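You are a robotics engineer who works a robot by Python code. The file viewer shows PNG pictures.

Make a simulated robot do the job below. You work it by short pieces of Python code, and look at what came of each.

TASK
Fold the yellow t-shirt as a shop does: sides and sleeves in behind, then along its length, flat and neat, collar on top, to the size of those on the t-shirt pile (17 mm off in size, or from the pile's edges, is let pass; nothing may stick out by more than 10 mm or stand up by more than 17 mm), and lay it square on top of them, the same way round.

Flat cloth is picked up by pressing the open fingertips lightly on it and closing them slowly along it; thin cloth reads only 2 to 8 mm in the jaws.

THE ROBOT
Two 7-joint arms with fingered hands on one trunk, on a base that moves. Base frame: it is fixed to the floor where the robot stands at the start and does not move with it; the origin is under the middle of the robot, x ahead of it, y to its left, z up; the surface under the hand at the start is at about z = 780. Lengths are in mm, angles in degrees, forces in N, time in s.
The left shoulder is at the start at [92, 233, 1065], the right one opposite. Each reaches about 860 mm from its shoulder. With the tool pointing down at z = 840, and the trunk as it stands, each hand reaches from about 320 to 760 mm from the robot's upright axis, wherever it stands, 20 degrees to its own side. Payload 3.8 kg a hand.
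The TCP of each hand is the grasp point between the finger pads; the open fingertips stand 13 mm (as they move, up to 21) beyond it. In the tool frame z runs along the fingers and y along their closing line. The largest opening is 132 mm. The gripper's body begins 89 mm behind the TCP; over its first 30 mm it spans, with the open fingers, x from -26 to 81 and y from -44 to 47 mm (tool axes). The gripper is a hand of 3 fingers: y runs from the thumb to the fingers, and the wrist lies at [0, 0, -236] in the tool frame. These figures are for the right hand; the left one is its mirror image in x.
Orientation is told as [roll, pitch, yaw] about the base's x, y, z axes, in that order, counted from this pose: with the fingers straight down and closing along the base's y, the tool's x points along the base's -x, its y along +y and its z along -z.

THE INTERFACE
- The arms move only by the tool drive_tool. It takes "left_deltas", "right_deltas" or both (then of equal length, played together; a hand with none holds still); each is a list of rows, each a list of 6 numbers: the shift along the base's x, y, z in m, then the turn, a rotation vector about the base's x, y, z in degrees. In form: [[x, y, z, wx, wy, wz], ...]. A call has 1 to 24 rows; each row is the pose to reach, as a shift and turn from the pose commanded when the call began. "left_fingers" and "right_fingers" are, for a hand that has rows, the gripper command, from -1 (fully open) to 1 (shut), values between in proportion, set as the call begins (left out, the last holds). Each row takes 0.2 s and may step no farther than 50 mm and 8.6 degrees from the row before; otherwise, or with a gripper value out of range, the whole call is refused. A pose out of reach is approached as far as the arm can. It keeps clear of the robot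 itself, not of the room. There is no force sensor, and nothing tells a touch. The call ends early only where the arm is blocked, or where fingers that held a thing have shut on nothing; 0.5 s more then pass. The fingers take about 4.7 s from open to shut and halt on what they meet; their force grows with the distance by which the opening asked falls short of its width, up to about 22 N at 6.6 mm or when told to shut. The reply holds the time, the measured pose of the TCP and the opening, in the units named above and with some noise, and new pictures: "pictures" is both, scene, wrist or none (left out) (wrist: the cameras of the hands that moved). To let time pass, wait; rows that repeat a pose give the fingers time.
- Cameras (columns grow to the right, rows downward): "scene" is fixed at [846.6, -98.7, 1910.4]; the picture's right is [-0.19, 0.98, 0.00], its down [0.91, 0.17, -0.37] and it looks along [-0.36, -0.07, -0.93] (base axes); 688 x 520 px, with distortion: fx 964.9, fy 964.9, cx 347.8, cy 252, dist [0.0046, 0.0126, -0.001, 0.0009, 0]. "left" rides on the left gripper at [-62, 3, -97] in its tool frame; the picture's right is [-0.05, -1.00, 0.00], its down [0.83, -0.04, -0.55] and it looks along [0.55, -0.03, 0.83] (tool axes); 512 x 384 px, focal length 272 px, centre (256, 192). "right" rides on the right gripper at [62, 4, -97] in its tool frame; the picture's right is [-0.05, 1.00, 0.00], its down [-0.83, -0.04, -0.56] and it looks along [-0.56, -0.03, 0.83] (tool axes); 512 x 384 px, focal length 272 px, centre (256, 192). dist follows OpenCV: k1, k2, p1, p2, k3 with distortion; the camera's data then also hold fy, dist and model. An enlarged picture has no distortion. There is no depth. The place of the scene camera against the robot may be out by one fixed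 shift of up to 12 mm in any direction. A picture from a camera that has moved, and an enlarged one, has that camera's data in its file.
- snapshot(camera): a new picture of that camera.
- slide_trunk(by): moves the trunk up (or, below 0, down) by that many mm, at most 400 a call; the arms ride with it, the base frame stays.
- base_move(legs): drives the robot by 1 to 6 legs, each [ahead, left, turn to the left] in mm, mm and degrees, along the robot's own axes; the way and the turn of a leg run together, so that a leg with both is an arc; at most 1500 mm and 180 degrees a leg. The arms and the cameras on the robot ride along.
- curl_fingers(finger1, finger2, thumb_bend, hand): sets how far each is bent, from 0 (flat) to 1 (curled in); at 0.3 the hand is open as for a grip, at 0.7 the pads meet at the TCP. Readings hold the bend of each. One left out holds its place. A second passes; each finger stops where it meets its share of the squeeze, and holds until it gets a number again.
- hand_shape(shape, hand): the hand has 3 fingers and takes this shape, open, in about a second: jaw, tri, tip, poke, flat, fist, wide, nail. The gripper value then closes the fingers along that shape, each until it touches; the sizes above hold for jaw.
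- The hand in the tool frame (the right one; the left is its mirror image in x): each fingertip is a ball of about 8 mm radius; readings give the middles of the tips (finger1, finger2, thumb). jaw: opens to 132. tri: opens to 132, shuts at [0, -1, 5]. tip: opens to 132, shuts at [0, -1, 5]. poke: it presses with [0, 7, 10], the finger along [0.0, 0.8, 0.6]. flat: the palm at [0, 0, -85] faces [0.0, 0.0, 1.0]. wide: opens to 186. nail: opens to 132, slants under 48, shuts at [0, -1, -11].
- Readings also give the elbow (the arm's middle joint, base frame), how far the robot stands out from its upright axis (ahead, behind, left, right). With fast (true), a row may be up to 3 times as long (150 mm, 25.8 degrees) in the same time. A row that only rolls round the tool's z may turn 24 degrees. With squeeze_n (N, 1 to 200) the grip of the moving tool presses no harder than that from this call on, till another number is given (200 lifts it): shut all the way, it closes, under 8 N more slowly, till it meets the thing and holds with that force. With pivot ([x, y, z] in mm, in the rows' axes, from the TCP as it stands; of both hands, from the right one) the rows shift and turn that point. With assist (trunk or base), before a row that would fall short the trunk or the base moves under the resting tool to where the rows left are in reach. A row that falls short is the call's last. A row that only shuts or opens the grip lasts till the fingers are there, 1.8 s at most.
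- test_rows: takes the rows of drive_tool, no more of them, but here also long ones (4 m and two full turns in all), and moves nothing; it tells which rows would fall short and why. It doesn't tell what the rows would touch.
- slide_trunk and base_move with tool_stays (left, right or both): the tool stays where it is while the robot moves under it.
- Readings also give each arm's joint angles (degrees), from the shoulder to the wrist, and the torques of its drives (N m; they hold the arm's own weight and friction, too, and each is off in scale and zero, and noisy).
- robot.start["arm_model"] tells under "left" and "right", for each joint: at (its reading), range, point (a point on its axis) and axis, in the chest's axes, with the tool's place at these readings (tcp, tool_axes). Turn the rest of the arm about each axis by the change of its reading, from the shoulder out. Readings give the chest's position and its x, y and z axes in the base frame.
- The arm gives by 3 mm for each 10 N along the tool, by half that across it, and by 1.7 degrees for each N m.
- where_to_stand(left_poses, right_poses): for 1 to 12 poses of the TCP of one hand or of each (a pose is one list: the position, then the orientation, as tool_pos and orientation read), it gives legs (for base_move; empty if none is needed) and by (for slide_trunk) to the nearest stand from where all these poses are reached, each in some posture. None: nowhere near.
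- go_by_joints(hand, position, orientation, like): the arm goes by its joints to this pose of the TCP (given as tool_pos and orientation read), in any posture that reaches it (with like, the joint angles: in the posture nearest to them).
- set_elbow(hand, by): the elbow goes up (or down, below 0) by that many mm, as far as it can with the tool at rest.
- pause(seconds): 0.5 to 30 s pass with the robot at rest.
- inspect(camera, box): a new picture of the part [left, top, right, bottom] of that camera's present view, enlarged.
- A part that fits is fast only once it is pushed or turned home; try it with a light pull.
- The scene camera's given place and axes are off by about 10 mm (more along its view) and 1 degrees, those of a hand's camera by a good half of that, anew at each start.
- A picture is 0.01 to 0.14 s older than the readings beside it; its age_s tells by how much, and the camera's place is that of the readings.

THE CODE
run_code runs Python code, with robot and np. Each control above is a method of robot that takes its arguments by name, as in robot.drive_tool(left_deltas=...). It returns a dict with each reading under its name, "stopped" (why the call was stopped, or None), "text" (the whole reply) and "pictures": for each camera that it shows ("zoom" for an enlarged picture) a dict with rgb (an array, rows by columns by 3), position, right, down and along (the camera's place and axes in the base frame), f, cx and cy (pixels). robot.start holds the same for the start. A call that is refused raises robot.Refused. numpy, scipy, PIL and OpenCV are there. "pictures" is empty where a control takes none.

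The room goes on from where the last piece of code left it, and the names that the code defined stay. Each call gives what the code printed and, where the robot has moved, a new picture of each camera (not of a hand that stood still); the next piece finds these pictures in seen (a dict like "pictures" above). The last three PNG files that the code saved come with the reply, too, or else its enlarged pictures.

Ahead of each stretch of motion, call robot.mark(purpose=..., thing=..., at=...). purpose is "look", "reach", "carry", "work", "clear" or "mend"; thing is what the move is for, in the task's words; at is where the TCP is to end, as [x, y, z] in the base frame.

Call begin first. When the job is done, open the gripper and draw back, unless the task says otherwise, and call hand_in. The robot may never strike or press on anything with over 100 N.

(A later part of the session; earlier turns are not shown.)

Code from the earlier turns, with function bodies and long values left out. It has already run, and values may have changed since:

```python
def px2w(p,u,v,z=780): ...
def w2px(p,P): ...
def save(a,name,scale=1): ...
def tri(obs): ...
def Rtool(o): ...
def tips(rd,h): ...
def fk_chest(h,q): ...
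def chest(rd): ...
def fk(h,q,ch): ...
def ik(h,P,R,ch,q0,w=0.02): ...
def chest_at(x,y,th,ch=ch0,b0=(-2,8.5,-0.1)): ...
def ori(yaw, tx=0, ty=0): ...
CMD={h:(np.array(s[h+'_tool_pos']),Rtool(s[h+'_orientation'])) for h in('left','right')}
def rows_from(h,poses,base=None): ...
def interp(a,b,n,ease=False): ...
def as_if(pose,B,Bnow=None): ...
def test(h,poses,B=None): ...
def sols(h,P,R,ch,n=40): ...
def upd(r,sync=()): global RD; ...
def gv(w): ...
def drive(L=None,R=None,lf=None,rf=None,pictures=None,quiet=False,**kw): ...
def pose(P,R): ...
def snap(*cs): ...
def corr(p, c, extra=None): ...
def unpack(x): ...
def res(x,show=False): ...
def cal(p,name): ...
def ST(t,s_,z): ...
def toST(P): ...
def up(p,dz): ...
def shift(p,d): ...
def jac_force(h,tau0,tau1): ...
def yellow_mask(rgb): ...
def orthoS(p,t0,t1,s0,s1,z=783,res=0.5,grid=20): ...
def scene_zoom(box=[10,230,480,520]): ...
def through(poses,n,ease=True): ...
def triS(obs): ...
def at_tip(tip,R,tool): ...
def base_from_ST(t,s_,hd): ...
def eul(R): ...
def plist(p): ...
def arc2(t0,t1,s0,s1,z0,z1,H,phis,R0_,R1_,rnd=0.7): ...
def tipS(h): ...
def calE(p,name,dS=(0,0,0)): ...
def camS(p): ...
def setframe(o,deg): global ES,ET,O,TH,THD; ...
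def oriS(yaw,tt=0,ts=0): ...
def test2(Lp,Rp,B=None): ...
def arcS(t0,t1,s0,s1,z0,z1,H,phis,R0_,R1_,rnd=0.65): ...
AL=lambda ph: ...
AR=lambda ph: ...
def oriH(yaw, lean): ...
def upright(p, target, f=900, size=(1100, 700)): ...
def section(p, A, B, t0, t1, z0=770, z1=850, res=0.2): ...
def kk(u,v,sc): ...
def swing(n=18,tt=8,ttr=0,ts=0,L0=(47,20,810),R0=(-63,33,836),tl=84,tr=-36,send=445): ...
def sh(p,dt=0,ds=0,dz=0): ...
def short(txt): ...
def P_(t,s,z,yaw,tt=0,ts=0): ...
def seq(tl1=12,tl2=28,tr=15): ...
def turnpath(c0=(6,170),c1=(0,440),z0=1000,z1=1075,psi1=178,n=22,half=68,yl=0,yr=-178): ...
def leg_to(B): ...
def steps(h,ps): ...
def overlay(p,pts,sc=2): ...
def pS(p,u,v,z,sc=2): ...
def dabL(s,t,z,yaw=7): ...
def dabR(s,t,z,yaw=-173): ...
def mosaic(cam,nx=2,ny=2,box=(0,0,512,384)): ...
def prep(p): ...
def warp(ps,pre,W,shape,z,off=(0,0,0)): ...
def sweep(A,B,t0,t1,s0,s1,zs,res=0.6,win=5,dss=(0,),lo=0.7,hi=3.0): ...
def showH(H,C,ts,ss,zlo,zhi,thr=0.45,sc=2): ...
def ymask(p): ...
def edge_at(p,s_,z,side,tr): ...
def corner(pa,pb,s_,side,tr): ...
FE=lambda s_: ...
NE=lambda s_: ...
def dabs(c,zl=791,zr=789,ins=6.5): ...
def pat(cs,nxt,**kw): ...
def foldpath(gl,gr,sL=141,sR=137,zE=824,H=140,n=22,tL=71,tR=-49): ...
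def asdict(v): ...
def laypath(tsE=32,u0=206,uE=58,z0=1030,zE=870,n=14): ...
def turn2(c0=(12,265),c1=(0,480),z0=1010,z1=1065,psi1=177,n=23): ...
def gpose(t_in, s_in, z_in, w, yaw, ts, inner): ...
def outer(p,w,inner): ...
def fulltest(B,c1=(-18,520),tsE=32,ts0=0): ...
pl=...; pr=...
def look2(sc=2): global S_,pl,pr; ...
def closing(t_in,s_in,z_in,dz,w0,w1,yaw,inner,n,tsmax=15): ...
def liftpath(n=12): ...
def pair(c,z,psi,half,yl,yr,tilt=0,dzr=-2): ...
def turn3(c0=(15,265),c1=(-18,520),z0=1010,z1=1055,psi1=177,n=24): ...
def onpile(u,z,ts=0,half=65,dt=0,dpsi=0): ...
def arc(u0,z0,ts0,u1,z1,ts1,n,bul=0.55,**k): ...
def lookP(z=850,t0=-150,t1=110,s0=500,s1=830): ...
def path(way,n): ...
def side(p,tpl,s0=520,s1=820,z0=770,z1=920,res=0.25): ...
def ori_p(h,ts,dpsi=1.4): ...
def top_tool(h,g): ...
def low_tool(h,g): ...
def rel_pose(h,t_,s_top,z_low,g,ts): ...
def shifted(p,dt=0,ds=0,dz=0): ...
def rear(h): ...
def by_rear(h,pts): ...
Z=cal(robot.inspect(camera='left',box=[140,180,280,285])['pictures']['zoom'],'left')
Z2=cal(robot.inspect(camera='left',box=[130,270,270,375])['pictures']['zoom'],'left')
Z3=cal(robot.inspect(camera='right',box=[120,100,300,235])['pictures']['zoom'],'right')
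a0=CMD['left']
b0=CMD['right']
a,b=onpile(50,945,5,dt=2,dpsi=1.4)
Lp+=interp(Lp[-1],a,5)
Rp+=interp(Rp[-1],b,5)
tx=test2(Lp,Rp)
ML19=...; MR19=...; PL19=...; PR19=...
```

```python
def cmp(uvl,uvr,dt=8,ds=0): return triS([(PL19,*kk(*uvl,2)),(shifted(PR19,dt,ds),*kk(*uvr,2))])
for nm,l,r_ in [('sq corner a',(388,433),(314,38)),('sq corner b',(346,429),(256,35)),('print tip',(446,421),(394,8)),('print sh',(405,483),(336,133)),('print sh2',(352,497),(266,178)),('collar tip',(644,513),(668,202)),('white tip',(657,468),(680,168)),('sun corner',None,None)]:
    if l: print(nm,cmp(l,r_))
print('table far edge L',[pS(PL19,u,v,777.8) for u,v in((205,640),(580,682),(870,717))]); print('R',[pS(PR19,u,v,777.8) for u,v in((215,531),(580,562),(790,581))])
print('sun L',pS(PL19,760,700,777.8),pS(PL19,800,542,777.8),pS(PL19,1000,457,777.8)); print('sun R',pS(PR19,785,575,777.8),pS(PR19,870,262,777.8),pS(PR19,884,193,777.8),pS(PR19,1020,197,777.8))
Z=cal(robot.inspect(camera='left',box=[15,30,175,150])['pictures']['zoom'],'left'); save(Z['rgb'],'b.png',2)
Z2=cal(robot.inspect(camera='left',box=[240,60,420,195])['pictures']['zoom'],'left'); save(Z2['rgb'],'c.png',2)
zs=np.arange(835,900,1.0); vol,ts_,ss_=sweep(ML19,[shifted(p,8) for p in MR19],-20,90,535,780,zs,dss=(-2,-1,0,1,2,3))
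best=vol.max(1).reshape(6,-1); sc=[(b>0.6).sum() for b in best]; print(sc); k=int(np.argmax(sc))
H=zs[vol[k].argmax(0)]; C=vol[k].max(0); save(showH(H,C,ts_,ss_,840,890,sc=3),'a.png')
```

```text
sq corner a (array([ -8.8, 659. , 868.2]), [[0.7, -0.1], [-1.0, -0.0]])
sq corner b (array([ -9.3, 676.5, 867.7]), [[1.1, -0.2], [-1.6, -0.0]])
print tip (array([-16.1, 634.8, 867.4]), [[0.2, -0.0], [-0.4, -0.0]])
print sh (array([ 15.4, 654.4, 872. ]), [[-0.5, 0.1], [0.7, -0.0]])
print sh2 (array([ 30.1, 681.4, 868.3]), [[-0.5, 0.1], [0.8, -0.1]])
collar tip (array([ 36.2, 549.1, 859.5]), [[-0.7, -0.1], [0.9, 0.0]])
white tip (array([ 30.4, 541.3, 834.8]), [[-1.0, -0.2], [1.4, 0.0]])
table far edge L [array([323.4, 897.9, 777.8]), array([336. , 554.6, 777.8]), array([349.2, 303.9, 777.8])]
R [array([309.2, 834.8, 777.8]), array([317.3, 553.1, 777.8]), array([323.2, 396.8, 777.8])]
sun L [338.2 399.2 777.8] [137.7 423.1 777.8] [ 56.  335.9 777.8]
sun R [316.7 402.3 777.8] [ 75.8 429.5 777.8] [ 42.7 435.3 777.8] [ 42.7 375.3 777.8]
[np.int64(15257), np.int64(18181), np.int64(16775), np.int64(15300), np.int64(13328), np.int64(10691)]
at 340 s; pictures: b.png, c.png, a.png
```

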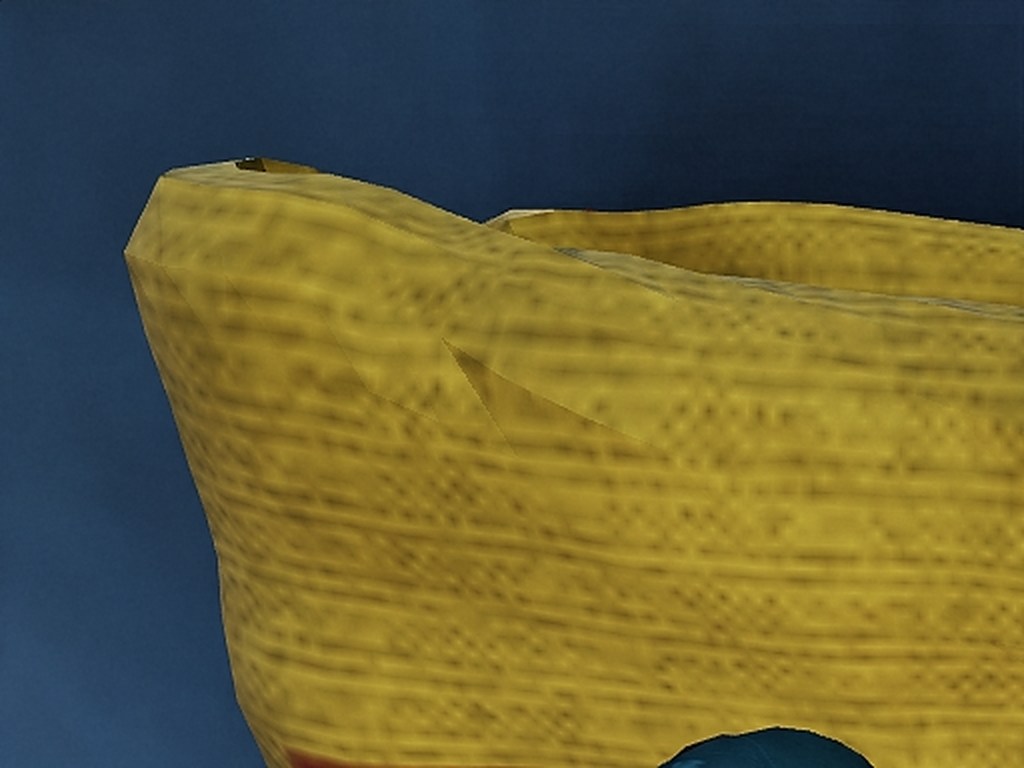

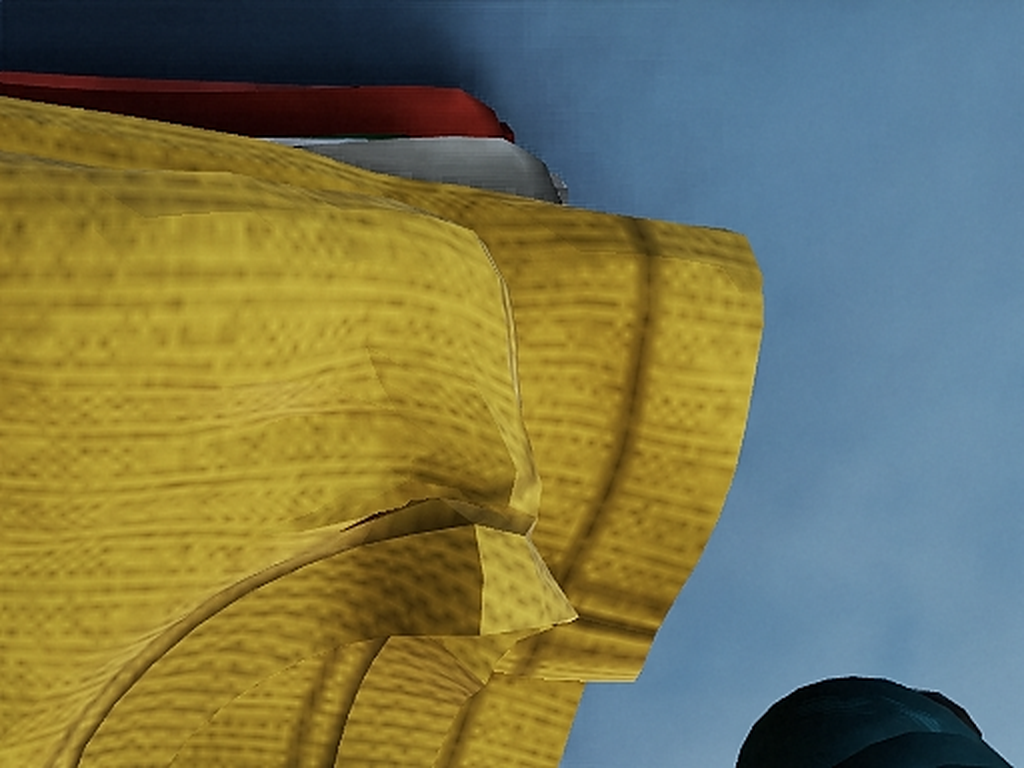

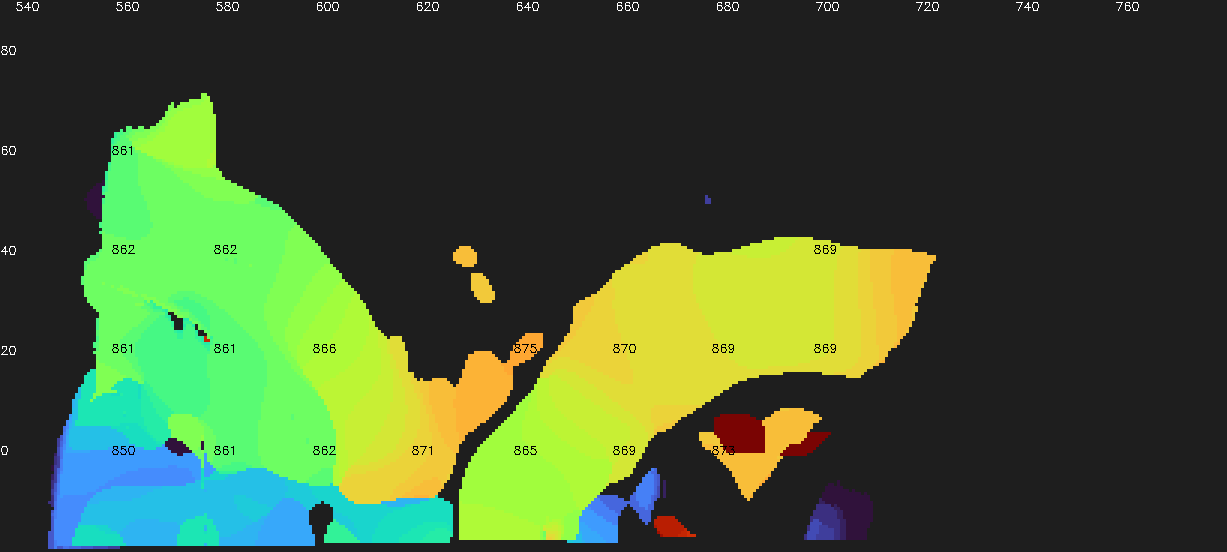

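```python
def rp(h,t_,s_,z_,ts=14,w=64): return at_tip(ST(t_,s_,z_),ori_p(h,ts),top_tool(h,w+16.6))
Lp=through([CMD['left'],rp('left',-85,588,890),rp('left',-85,586,868),rp('left',-85,586,858.3)],9)
Rp=through([CMD['right'],rp('right',44,590,888),rp('right',44,588,866),rp('right',44,588,855.8)],9)
tx=test2(Lp,Rp); print(short(tx),steps('left',Lp))
if 'every row' in tx:
    robot.mark(purpose='reach',thing='shoulders of the yellow t-shirt',at=Lp[-1][0].round().tolist())
    r=drive(L=Lp,R=Rp,lf=gv(64),rf=gv(64)); print(rear('left'),rear('right'))
    a0=CMD['left']; b0=CMD['right']; a=sh(a0,0,-15,-0.3); b=sh(b0,0,-9,-0.2)
    Lp=interp(a0,a,5); Rp=interp(b0,b,5)
    robot.mark(purpose='work',thing='shoulders of the yellow t-shirt',at=sh(a,0,-12,0)[0].round().tolist())
    r=drive(L=Lp,R=Rp); lookP(z=855,s0=480,s1=810); PL20,PR20=pl,pr
```

```text
every row is in reach (np.float64(14.650105773663437), np.float64(1.594486295586501))
left t 342.1 pos [557.0, -604.4, 855.1] err [-0.5 -1.1  2.1] ori [14.4, 0.9, 176.4] w 63.4 tips [[-11.4, 39.6, 5.6], [12.6, 39.3, 4.9], [0.4, -40.9, 3.9]] 
   q [153.8, 35.9, -144.3, 123.0, -48.8, 12.3, 160.5] tau [6.31, 4.62, 1.07, 0.58, -0.12, 0.08, -0.07]
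right t 342.1 pos [682.0, -609.3, 850.8] err [-0.2 -1.3  1.3] ori [-13.8, 0.8, 2.2] w 64.2 tips [[12.4, 39.5, 5.2], [-12.4, 39.6, 5.2], [0.4, -42.3, 4.7]] 
   q [123.4, 13.7, -101.7, 61.3, 105.9, -82.4, -32.5] tau [18.97, 7.07, 3.97, -3.13, 0.07, -0.17, -0.02]
[-84.80907921 586.39452193 859.83459584] [ 43.56736034 591.54108523 856.3306804 ]
left t 343.5 pos [557.2, -591.0, 854.3] err [-0.5 -2.7  1.6] ori [14.4, 0.8, 176.4] w 64.0 tips [[-11.7, 40.1, 5.5], [11.7, 39.3, 5.2], [0.4, -40.9, 3.9]] 
   q [154.1, 37.6, -146.0, 124.5, -49.5, 11.5, 159.3] tau [6.3, 3.48, 0.26, 0.68, -0.01, 0.57, -0.07]
right t 343.5 pos [681.8, -601.1, 850.1] err [-0.5 -2.1  0.8] ori [-14.0, 0.8, 2.2] w 62.9 tips [[12.4, 39.5, 5.2], [-12.4, 39.6, 5.2], [0.1, -39.2, 4.9]] 
   q [123.3, 12.1, -101.4, 59.5, 105.9, -83.0, -32.5] tau [19.04, 7.17, 4.55, -2.32, 0.19, 0.31, 0.0]
[[-97.2, 573.1, 858.8], [-73.8, 573.3, 859.2], [-81.4, 494.9, 840.4]] [[26.4, 504.9, 835.7], [51.1, 503.4, 835.3], [43.3, 580.4, 854.8]]
cams [-148.  515.  946.] [-25. 515. 952.]
at 344 s; pictures: scene, right, left, b.png, c.png, a.png
```

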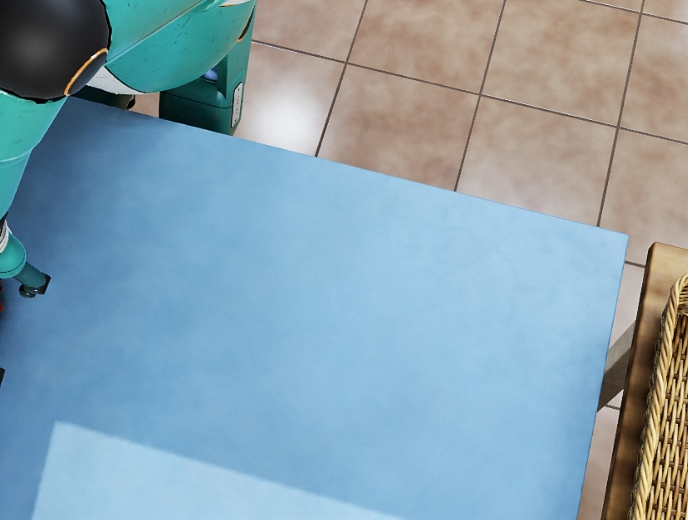

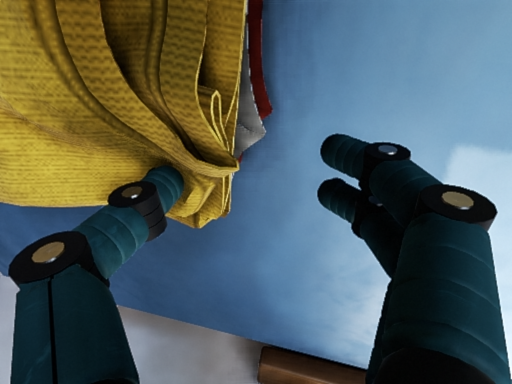

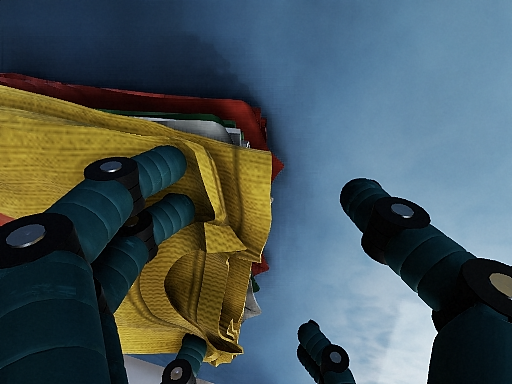

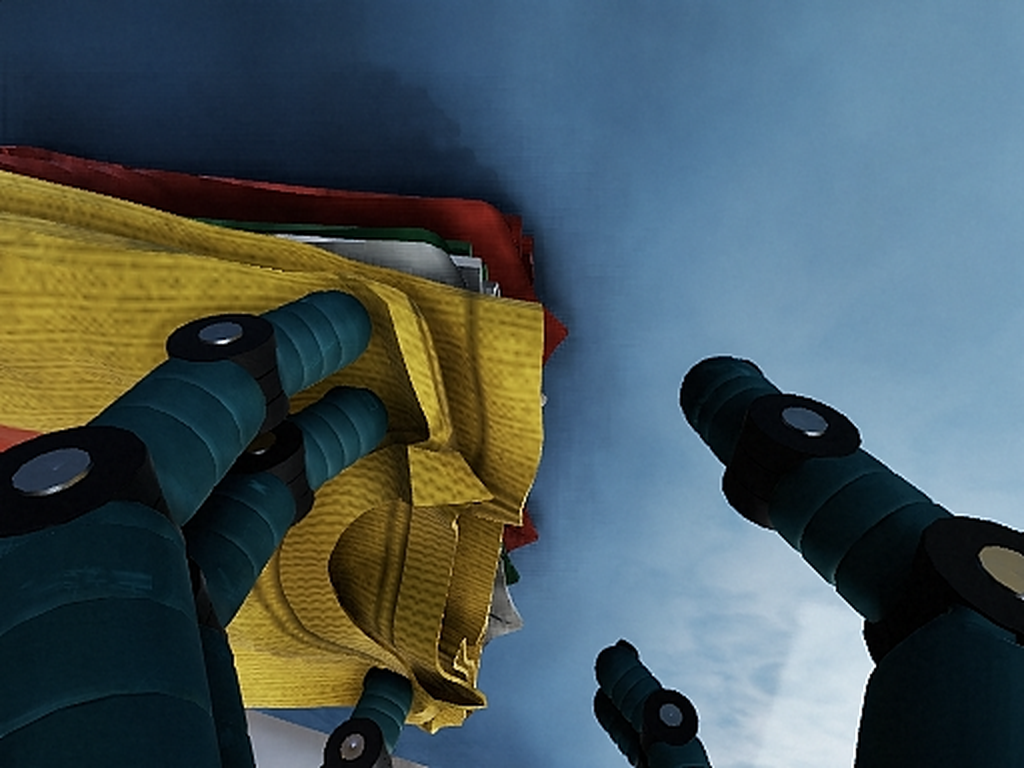

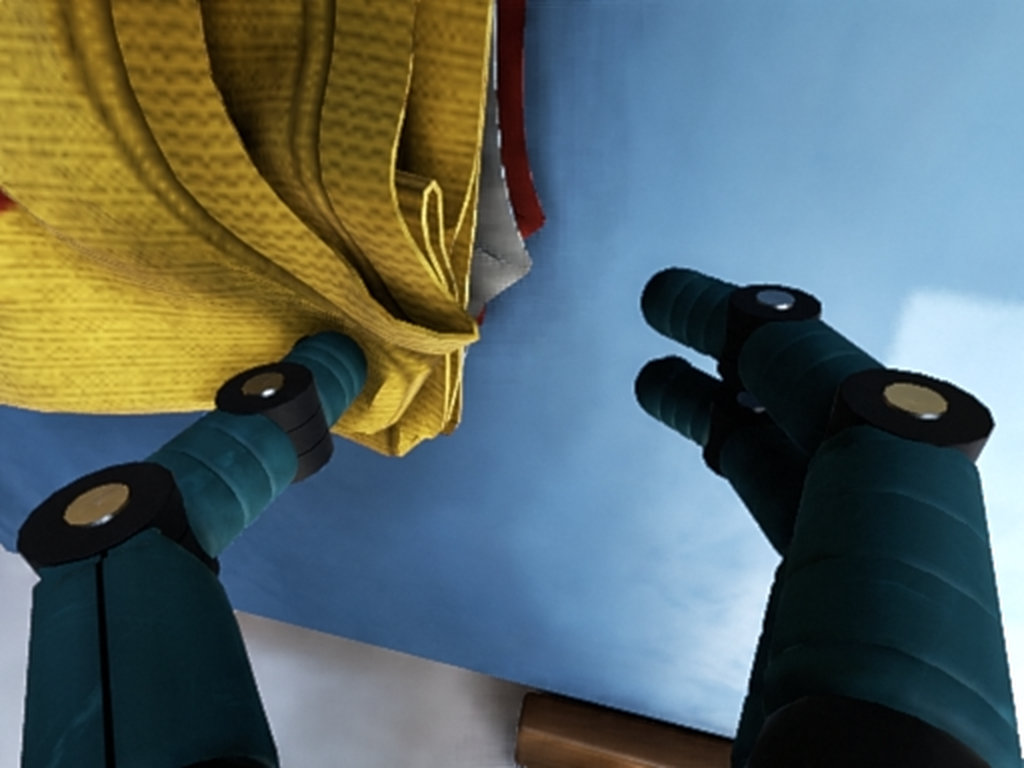

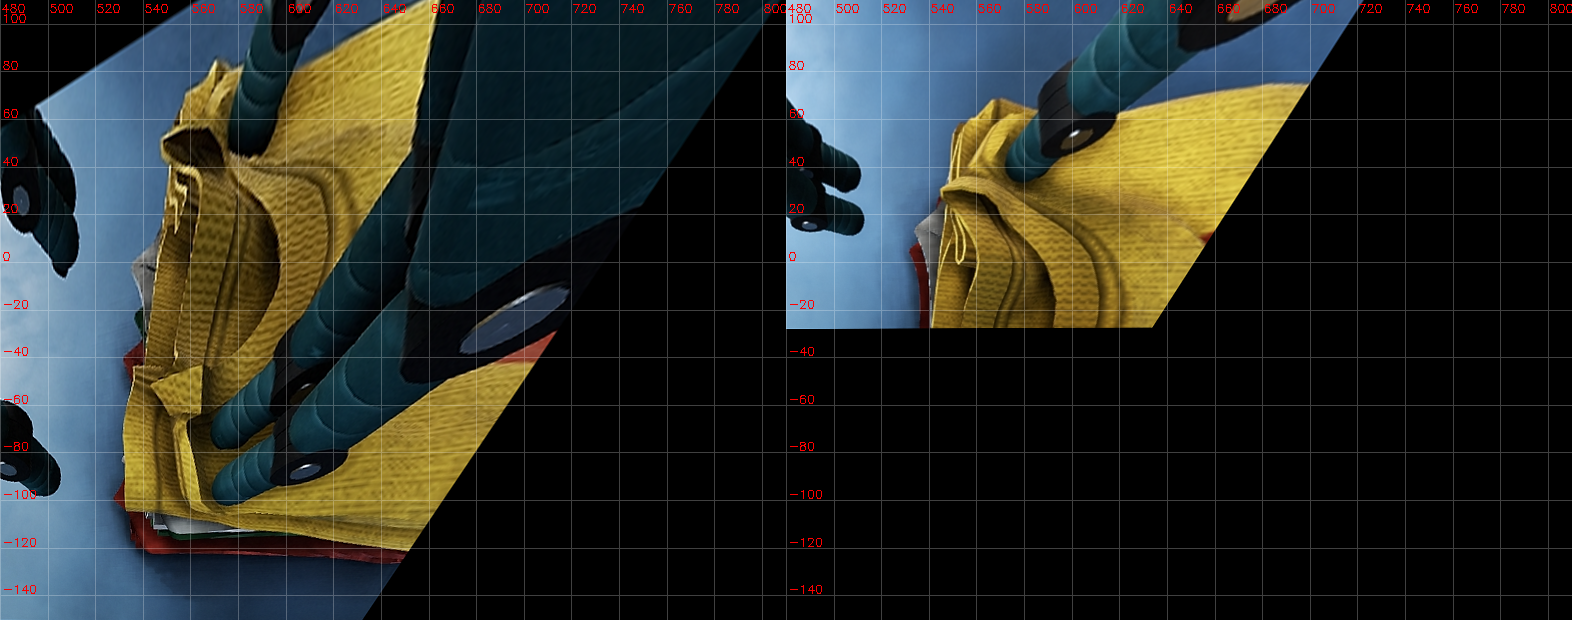

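```python
Z=cal(robot.inspect(camera='left',box=[120,125,300,260])['pictures']['zoom'],'left'); save(Z['rgb'],'a.png',2)
print(pS(PL20,400,290,852),pS(PL20,440,380,852),pS(PL20,452,445,855),pS(PL20,493,500,855),pS(PL20,543,305,846),pS(PL20,540,470,846))
```

```text
[-102.4  562.7  852. ] [-81.7 555.6 852. ] [-66.1 552.7 855. ] [-50.7 543.  855. ] [-99.8 534.1 846. ] [-54.8 533.4 846. ]
at 344 s; pictures: a.png
```

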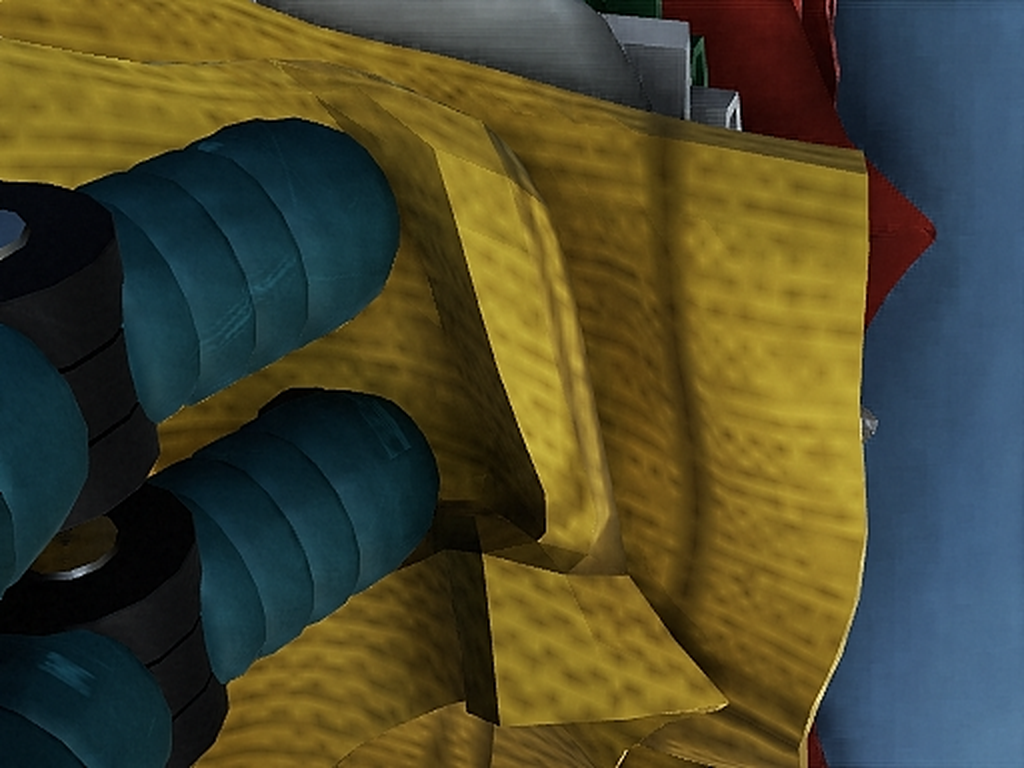

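```python
c=rear('left'); print(c)
def lp(t_,s_,z_,ts,g): return at_tip(ST(t_,s_,z_),ori_p('left',ts),top_tool('left',g))
gs=[75,69,64,58,53,47,42,36,36]; tss=[9,4,0,-2,-3,-4,-4,-4,-4]
Lp=[lp(-85,571,858.3,ts,g) for g,ts in zip(gs,tss)]
for p,g in zip(Lp,gs):
    Y=p[0]+p[1]@np.array(low_tool('left',g),float); print(np.r_[toST(Y),Y[2]].round(1),end=' ')
tx=test('left',Lp); print(steps('left',Lp),short(tx)[:60])
if 'every row' in tx:
    robot.mark(purpose='reach',thing='near shoulder of the yellow t-shirt',at=Lp[-1][0].round().tolist())
    r=drive(L=Lp,lf=gv(19),squeeze_n=20); lookP(z=855,s0=480,s1=810)
```

```text
[-85.46864073 573.23412499 858.99061134]
[-81.6 496.8 848. ] [-81.9 502.1 854.9] [-82.1 507.1 859.7] [-82.4 513.1 861.7] [-82.6 518.2 862.5] [-82.9 524.3 863. ] [-83.1 529.2 862.6] [-83.4 535.2 862.2] [-83.4 535.2 862.2] (np.float64(4.919227720234695), np.float64(5.000000000000002)) left hand would fall short: row 7, 8, 9 (row 7: the arm woul
at 344 s; pictures: scene
```

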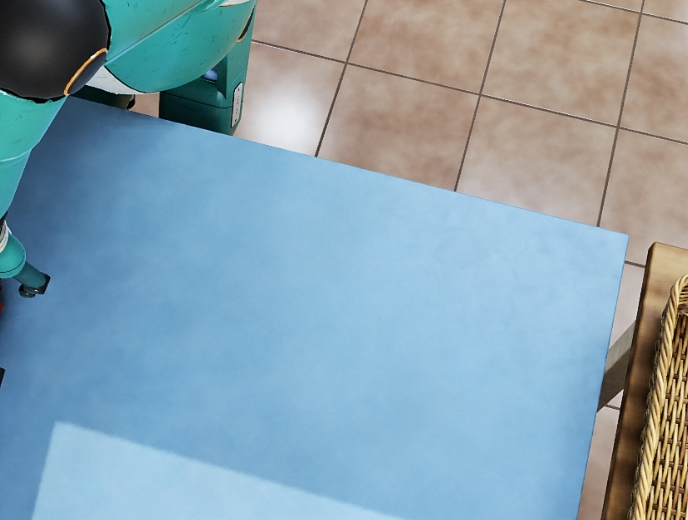

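```python
print(tx[:400])
Lpin=Lp
for yaw in (90,-90):
  for tt in (35,50):
    g=P_(-116,733,853,yaw-2,tt,0); h1=P_(-135,733,905,yaw-2,tt,0); m=P_(-20,700,960,(yaw-2)/2,tt/3,5)
    Rp=[up(CMD['right'],25),m,h1,g,sh(g,6,20,3)]
    print(yaw,tt,short(test2([CMD['left'],Lpin[3],Lpin[-1],up(sh(Lpin[-1],0,-30,0),40),up(sh(Lpin[-1],0,-30,0),40)],Rp)))
```

```text
left hand would fall short: row 7, 8, 9 (row 7: the arm would meet the other arm; short by 5.0 mm and 1.0 degrees; the last pose is in reach with the trunk moved by -50.0 mm; with assist the robot looks for a place from which the rows are in reach)
left fingertips at the last pose, as now bent (base frame): [[541.0, -650.0, 856.0], [565.0, -651.0, 856.0], [559.0, -570.0, 863.0]]
90 35 right hand would fall short: row 3, 4, 5 (row 3: joint 4 at its end (1 is at the shoulder); short by 42.0 mm and 15.0 degrees; another posture of the arm reaches the last pose; )
90 50 right hand would fall short: row 3, 4, 5 (row 3: joint 4 at its end (1 is at the shoulder); short by 65.0 mm and 26.0 degrees; the last pose is in reach with the trunk moved by 50.0 mm; )
-90 35 right hand would fall short: row 3, 4, 5 (row 3: joint 4 at its end (1 is at the shoulder); short by 46.0 mm and 18.0 degrees; another posture of the arm reaches the last pose; )
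-90 50 right hand would fall short: row 3, 4, 5 (row 3: joint 4 at its end (1 is at the shoulder); short by 68.0 mm and 30.0 degrees; the last pose is in reach with the trunk moved by 50.0 mm; )
at 344 s; pictures: scene
```

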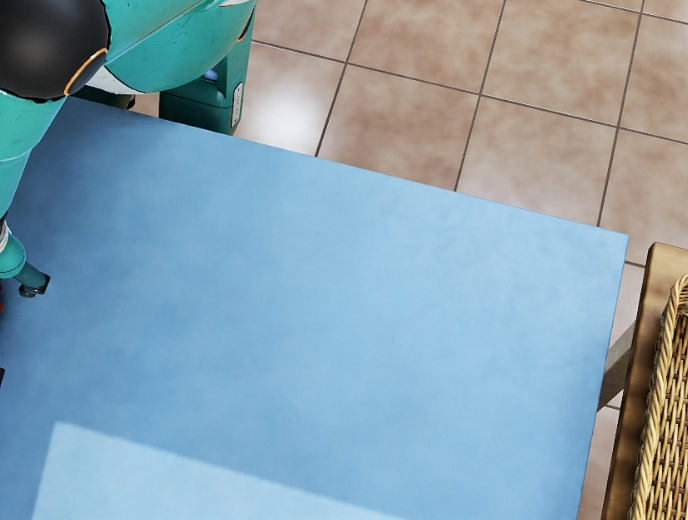

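```python
b=P_(30,690,965,0,0,0)
Rp=[up(CMD['right'],8),up(CMD['right'],22)]; Rp+=interp(Rp[-1],b,7)
Lp=Lpin; tx=test2(Lp,Rp); print(short(tx),steps('right',Rp))
if 'every row' in tx:
    robot.mark(purpose='reach',thing='near shoulder of the yellow t-shirt',at=Lp[-1][0].round().tolist())
    r=drive(L=Lp,R=Rp,lf=gv(19),squeeze_n=20); lookP(z=858,s0=480,s1=810); PL21,PR21=pl,pr
```

```text
every row is in reach (np.float64(25.42906416161742), np.float64(2.0578492015952934))
left t 346.4 pos [556.1, -611.9, 864.6] err [-0.2 -1.   0.5] ori [-3.9, -0.1, 176.2] w 11.7 tips [[-12.0, 16.2, 2.7], [12.8, 12.5, 3.8], [-0.2, -6.4, 1.3]] 
   q [155.9, 25.4, -138.0, 112.6, -42.6, 34.9, 164.2] tau [7.31, 7.37, 1.96, -0.17, 0.13, 0.04, -0.06]
right t 346.4 pos [667.1, -751.4, 964.6] err [-0.7 -1.7 -0.4] ori [0.2, 0.0, -0.9] w 63.7 tips [[12.4, 39.5, 5.2], [-12.4, 39.6, 5.2], [-0.2, -40.9, 4.1]] 
   q [128.5, 50.3, -96.7, 88.5, 112.4, -79.2, -38.0] tau [20.04, 5.58, 6.02, -3.2, 0.08, -0.15, 0.02]
[[-97.1, 569.8, 860.8], [-72.2, 567.2, 859.9], [-84.3, 547.9, 863.7]] [[16.8, 652.3, 959.5], [41.6, 652.1, 959.5], [29.6, 732.6, 960.4]]
cams [-149.  565.  957.] [ -37.  688. 1070.]
at 346 s; pictures: scene, right, left, b.png, c.png, a.png
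```

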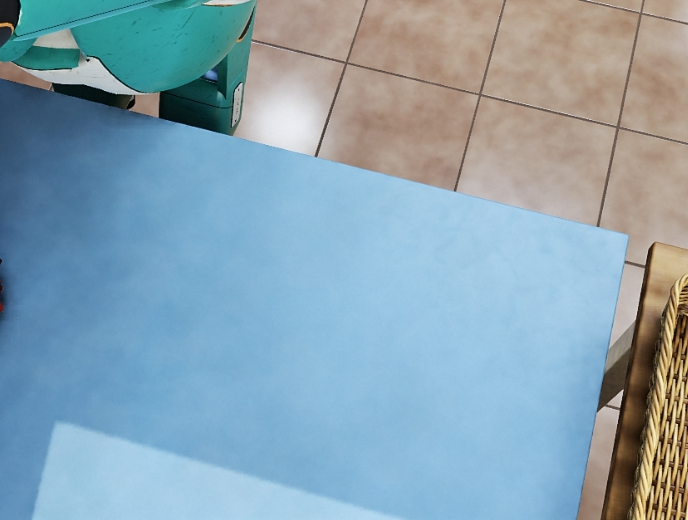

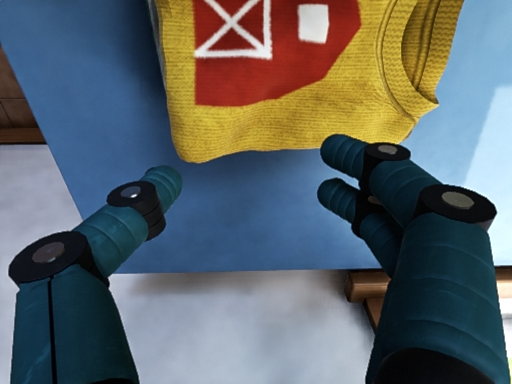

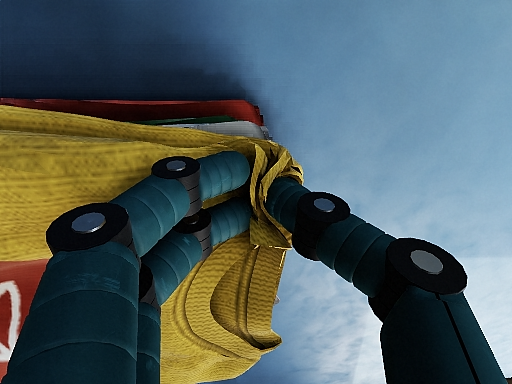

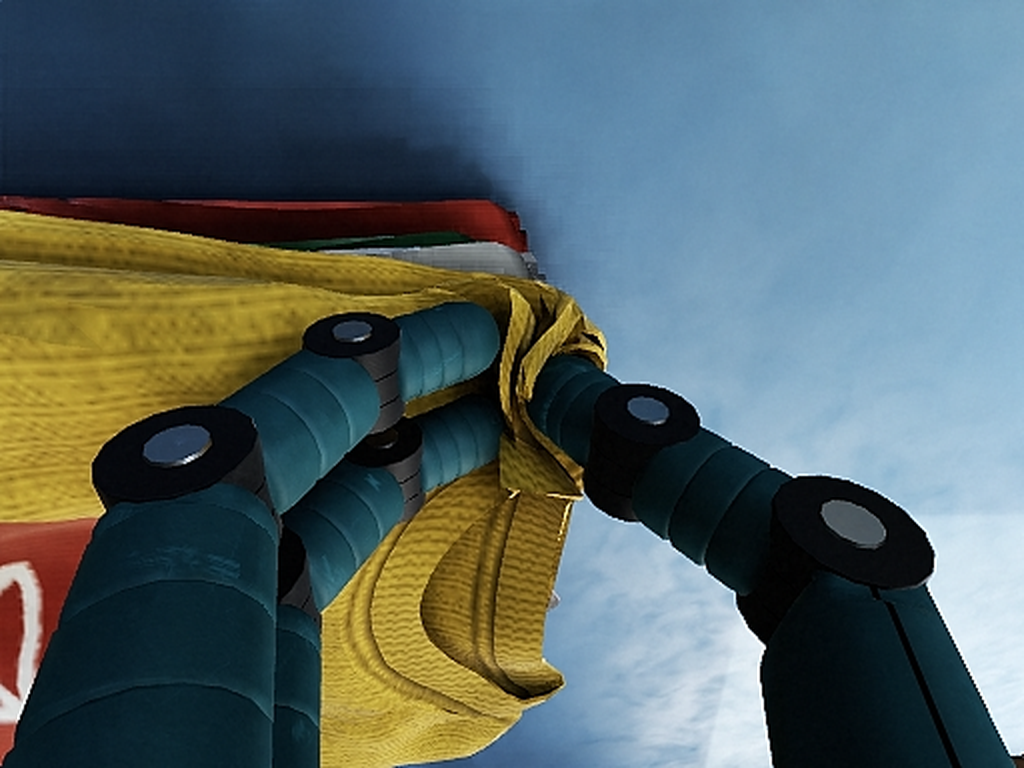

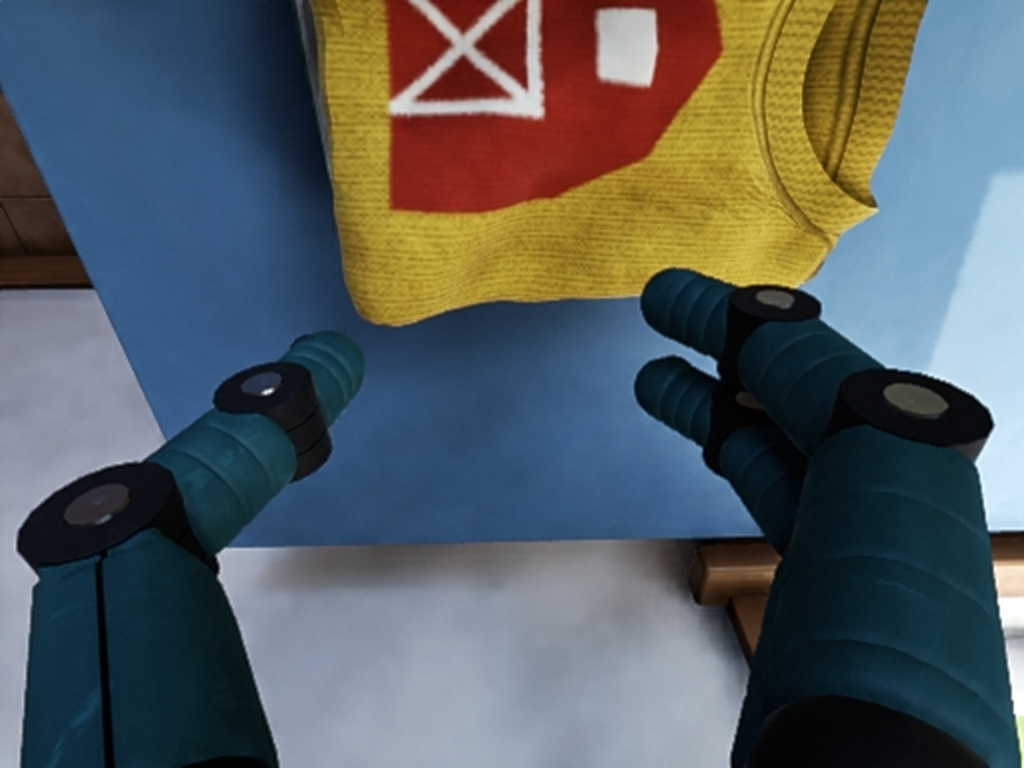

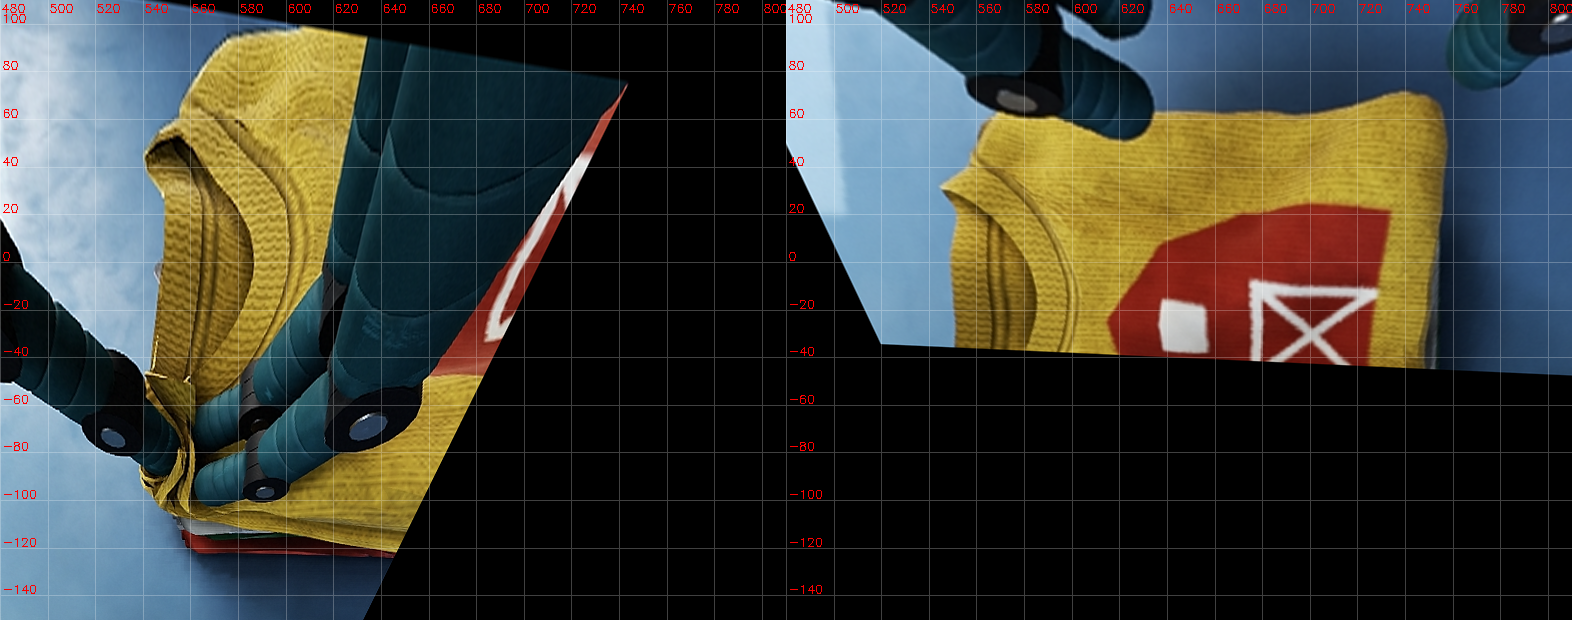

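```python
Z=cal(robot.inspect(camera='left',box=[200,120,340,225])['pictures']['zoom'],'left'); save(Z['rgb'],'a.png',2)
Z2=cal(robot.inspect(camera='left',box=[200,190,340,295])['pictures']['zoom'],'left'); save(Z2['rgb'],'b.png',2)
MR21=mosaic('right',3,2,(80,0,512,230))
```

```text
at 346 s; pictures: a.png, b.png
```

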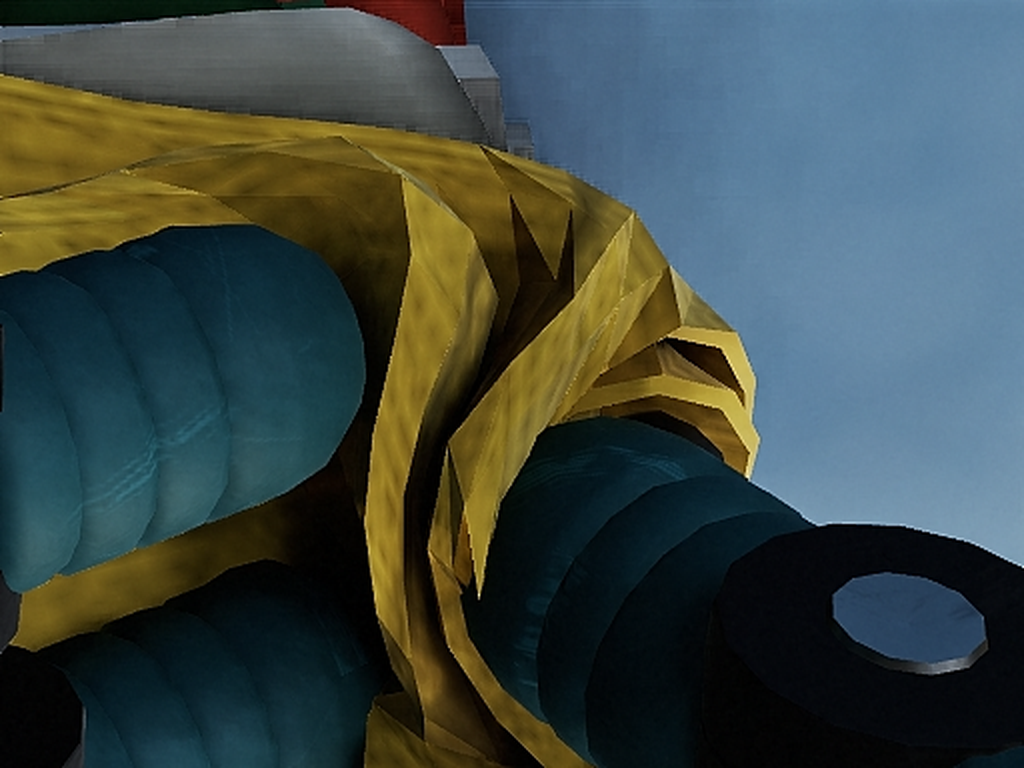

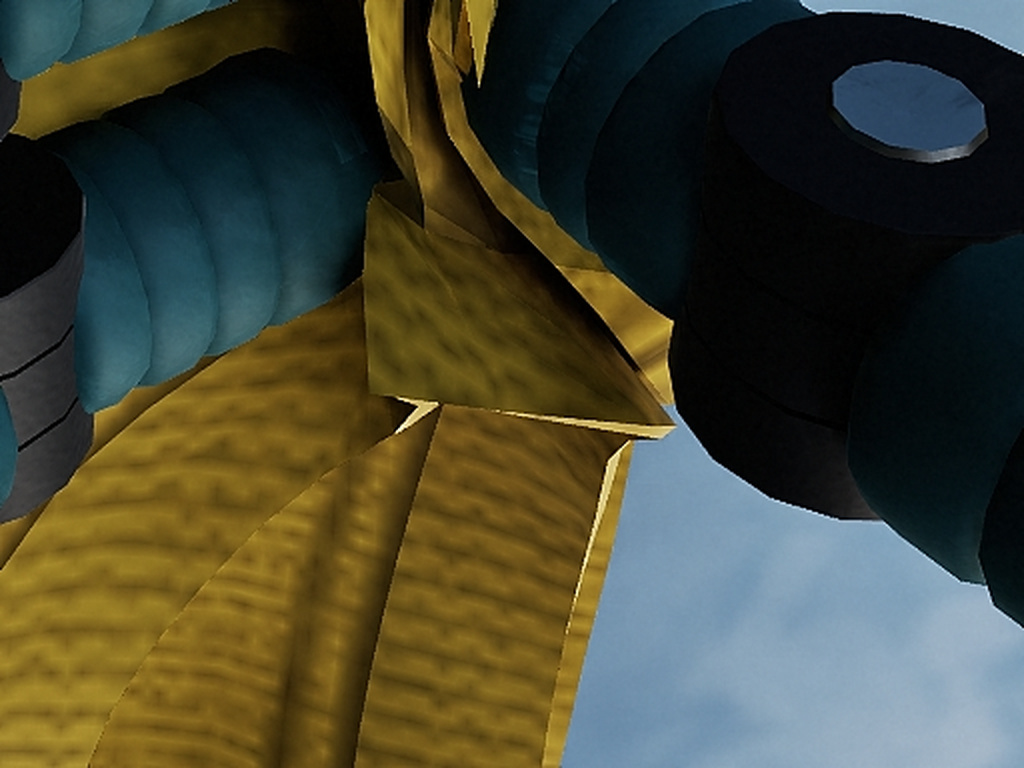

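```python
g0=CMD['left']
r=drive(L=[g0,g0],lf=1,squeeze_n=8)
Lp=[sh(g0,0,-1,2.5),sh(g0,-0.5,-5,4),sh(g0,-1,-10,4),sh(g0,-1.5,-14,3),sh(g0,-2,-17,2)]
tx=test('left',Lp); print(short(tx)[:80])
if 'every row' in tx:
    robot.mark(purpose='work',thing='near shoulder of the yellow t-shirt',at=Lp[-1][0].round().tolist())
    r=drive(L=Lp); lookP(z=858,s0=480,s1=810); PL22,PR22=pl,pr
```

```text
left t 347.4 pos [556.1, -612.9, 865.0] err [-0.2 -2.   0.9] ori [-3.8, 0.0, 176.2] w 7.8 tips [[-11.9, 14.1, 3.9], [12.2, 11.5, 3.9], [0.1, -4.5, 1.5]] 
   q [156.0, 25.4, -138.0, 112.6, -42.6, 34.8, 164.2] tau [7.33, 6.76, 0.82, -0.56, 0.0, 0.26, 0.01]
every row is in reach
left fingertips at the last pose, as now bent (base frame)
left t 348.7 pos [554.3, -595.7, 866.7] err [-0.3 -1.9  0.6] ori [-3.8, 0.0, 176.2] w 7.8 tips [[-11.9, 14.1, 3.9], [12.2, 11.5, 3.9], [0.1, -4.5, 1.5]] 
   q [157.0, 27.1, -139.7, 115.5, -43.5, 33.3, 163.9] tau [7.92, 7.13, 1.1, 0.5, -0.02, 0.27, 0.0]
[[-99.0, 551.5, 861.9], [-74.8, 550.0, 862.0], [-86.2, 533.7, 865.5]] [[16.9, 652.1, 959.7], [41.7, 651.9, 959.7], [29.8, 732.4, 960.6]]
cams [-150.  549.  959.] [ -37.  687. 1070.]
at 349 s; pictures: scene, left, b.png, c.png, a.png
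```

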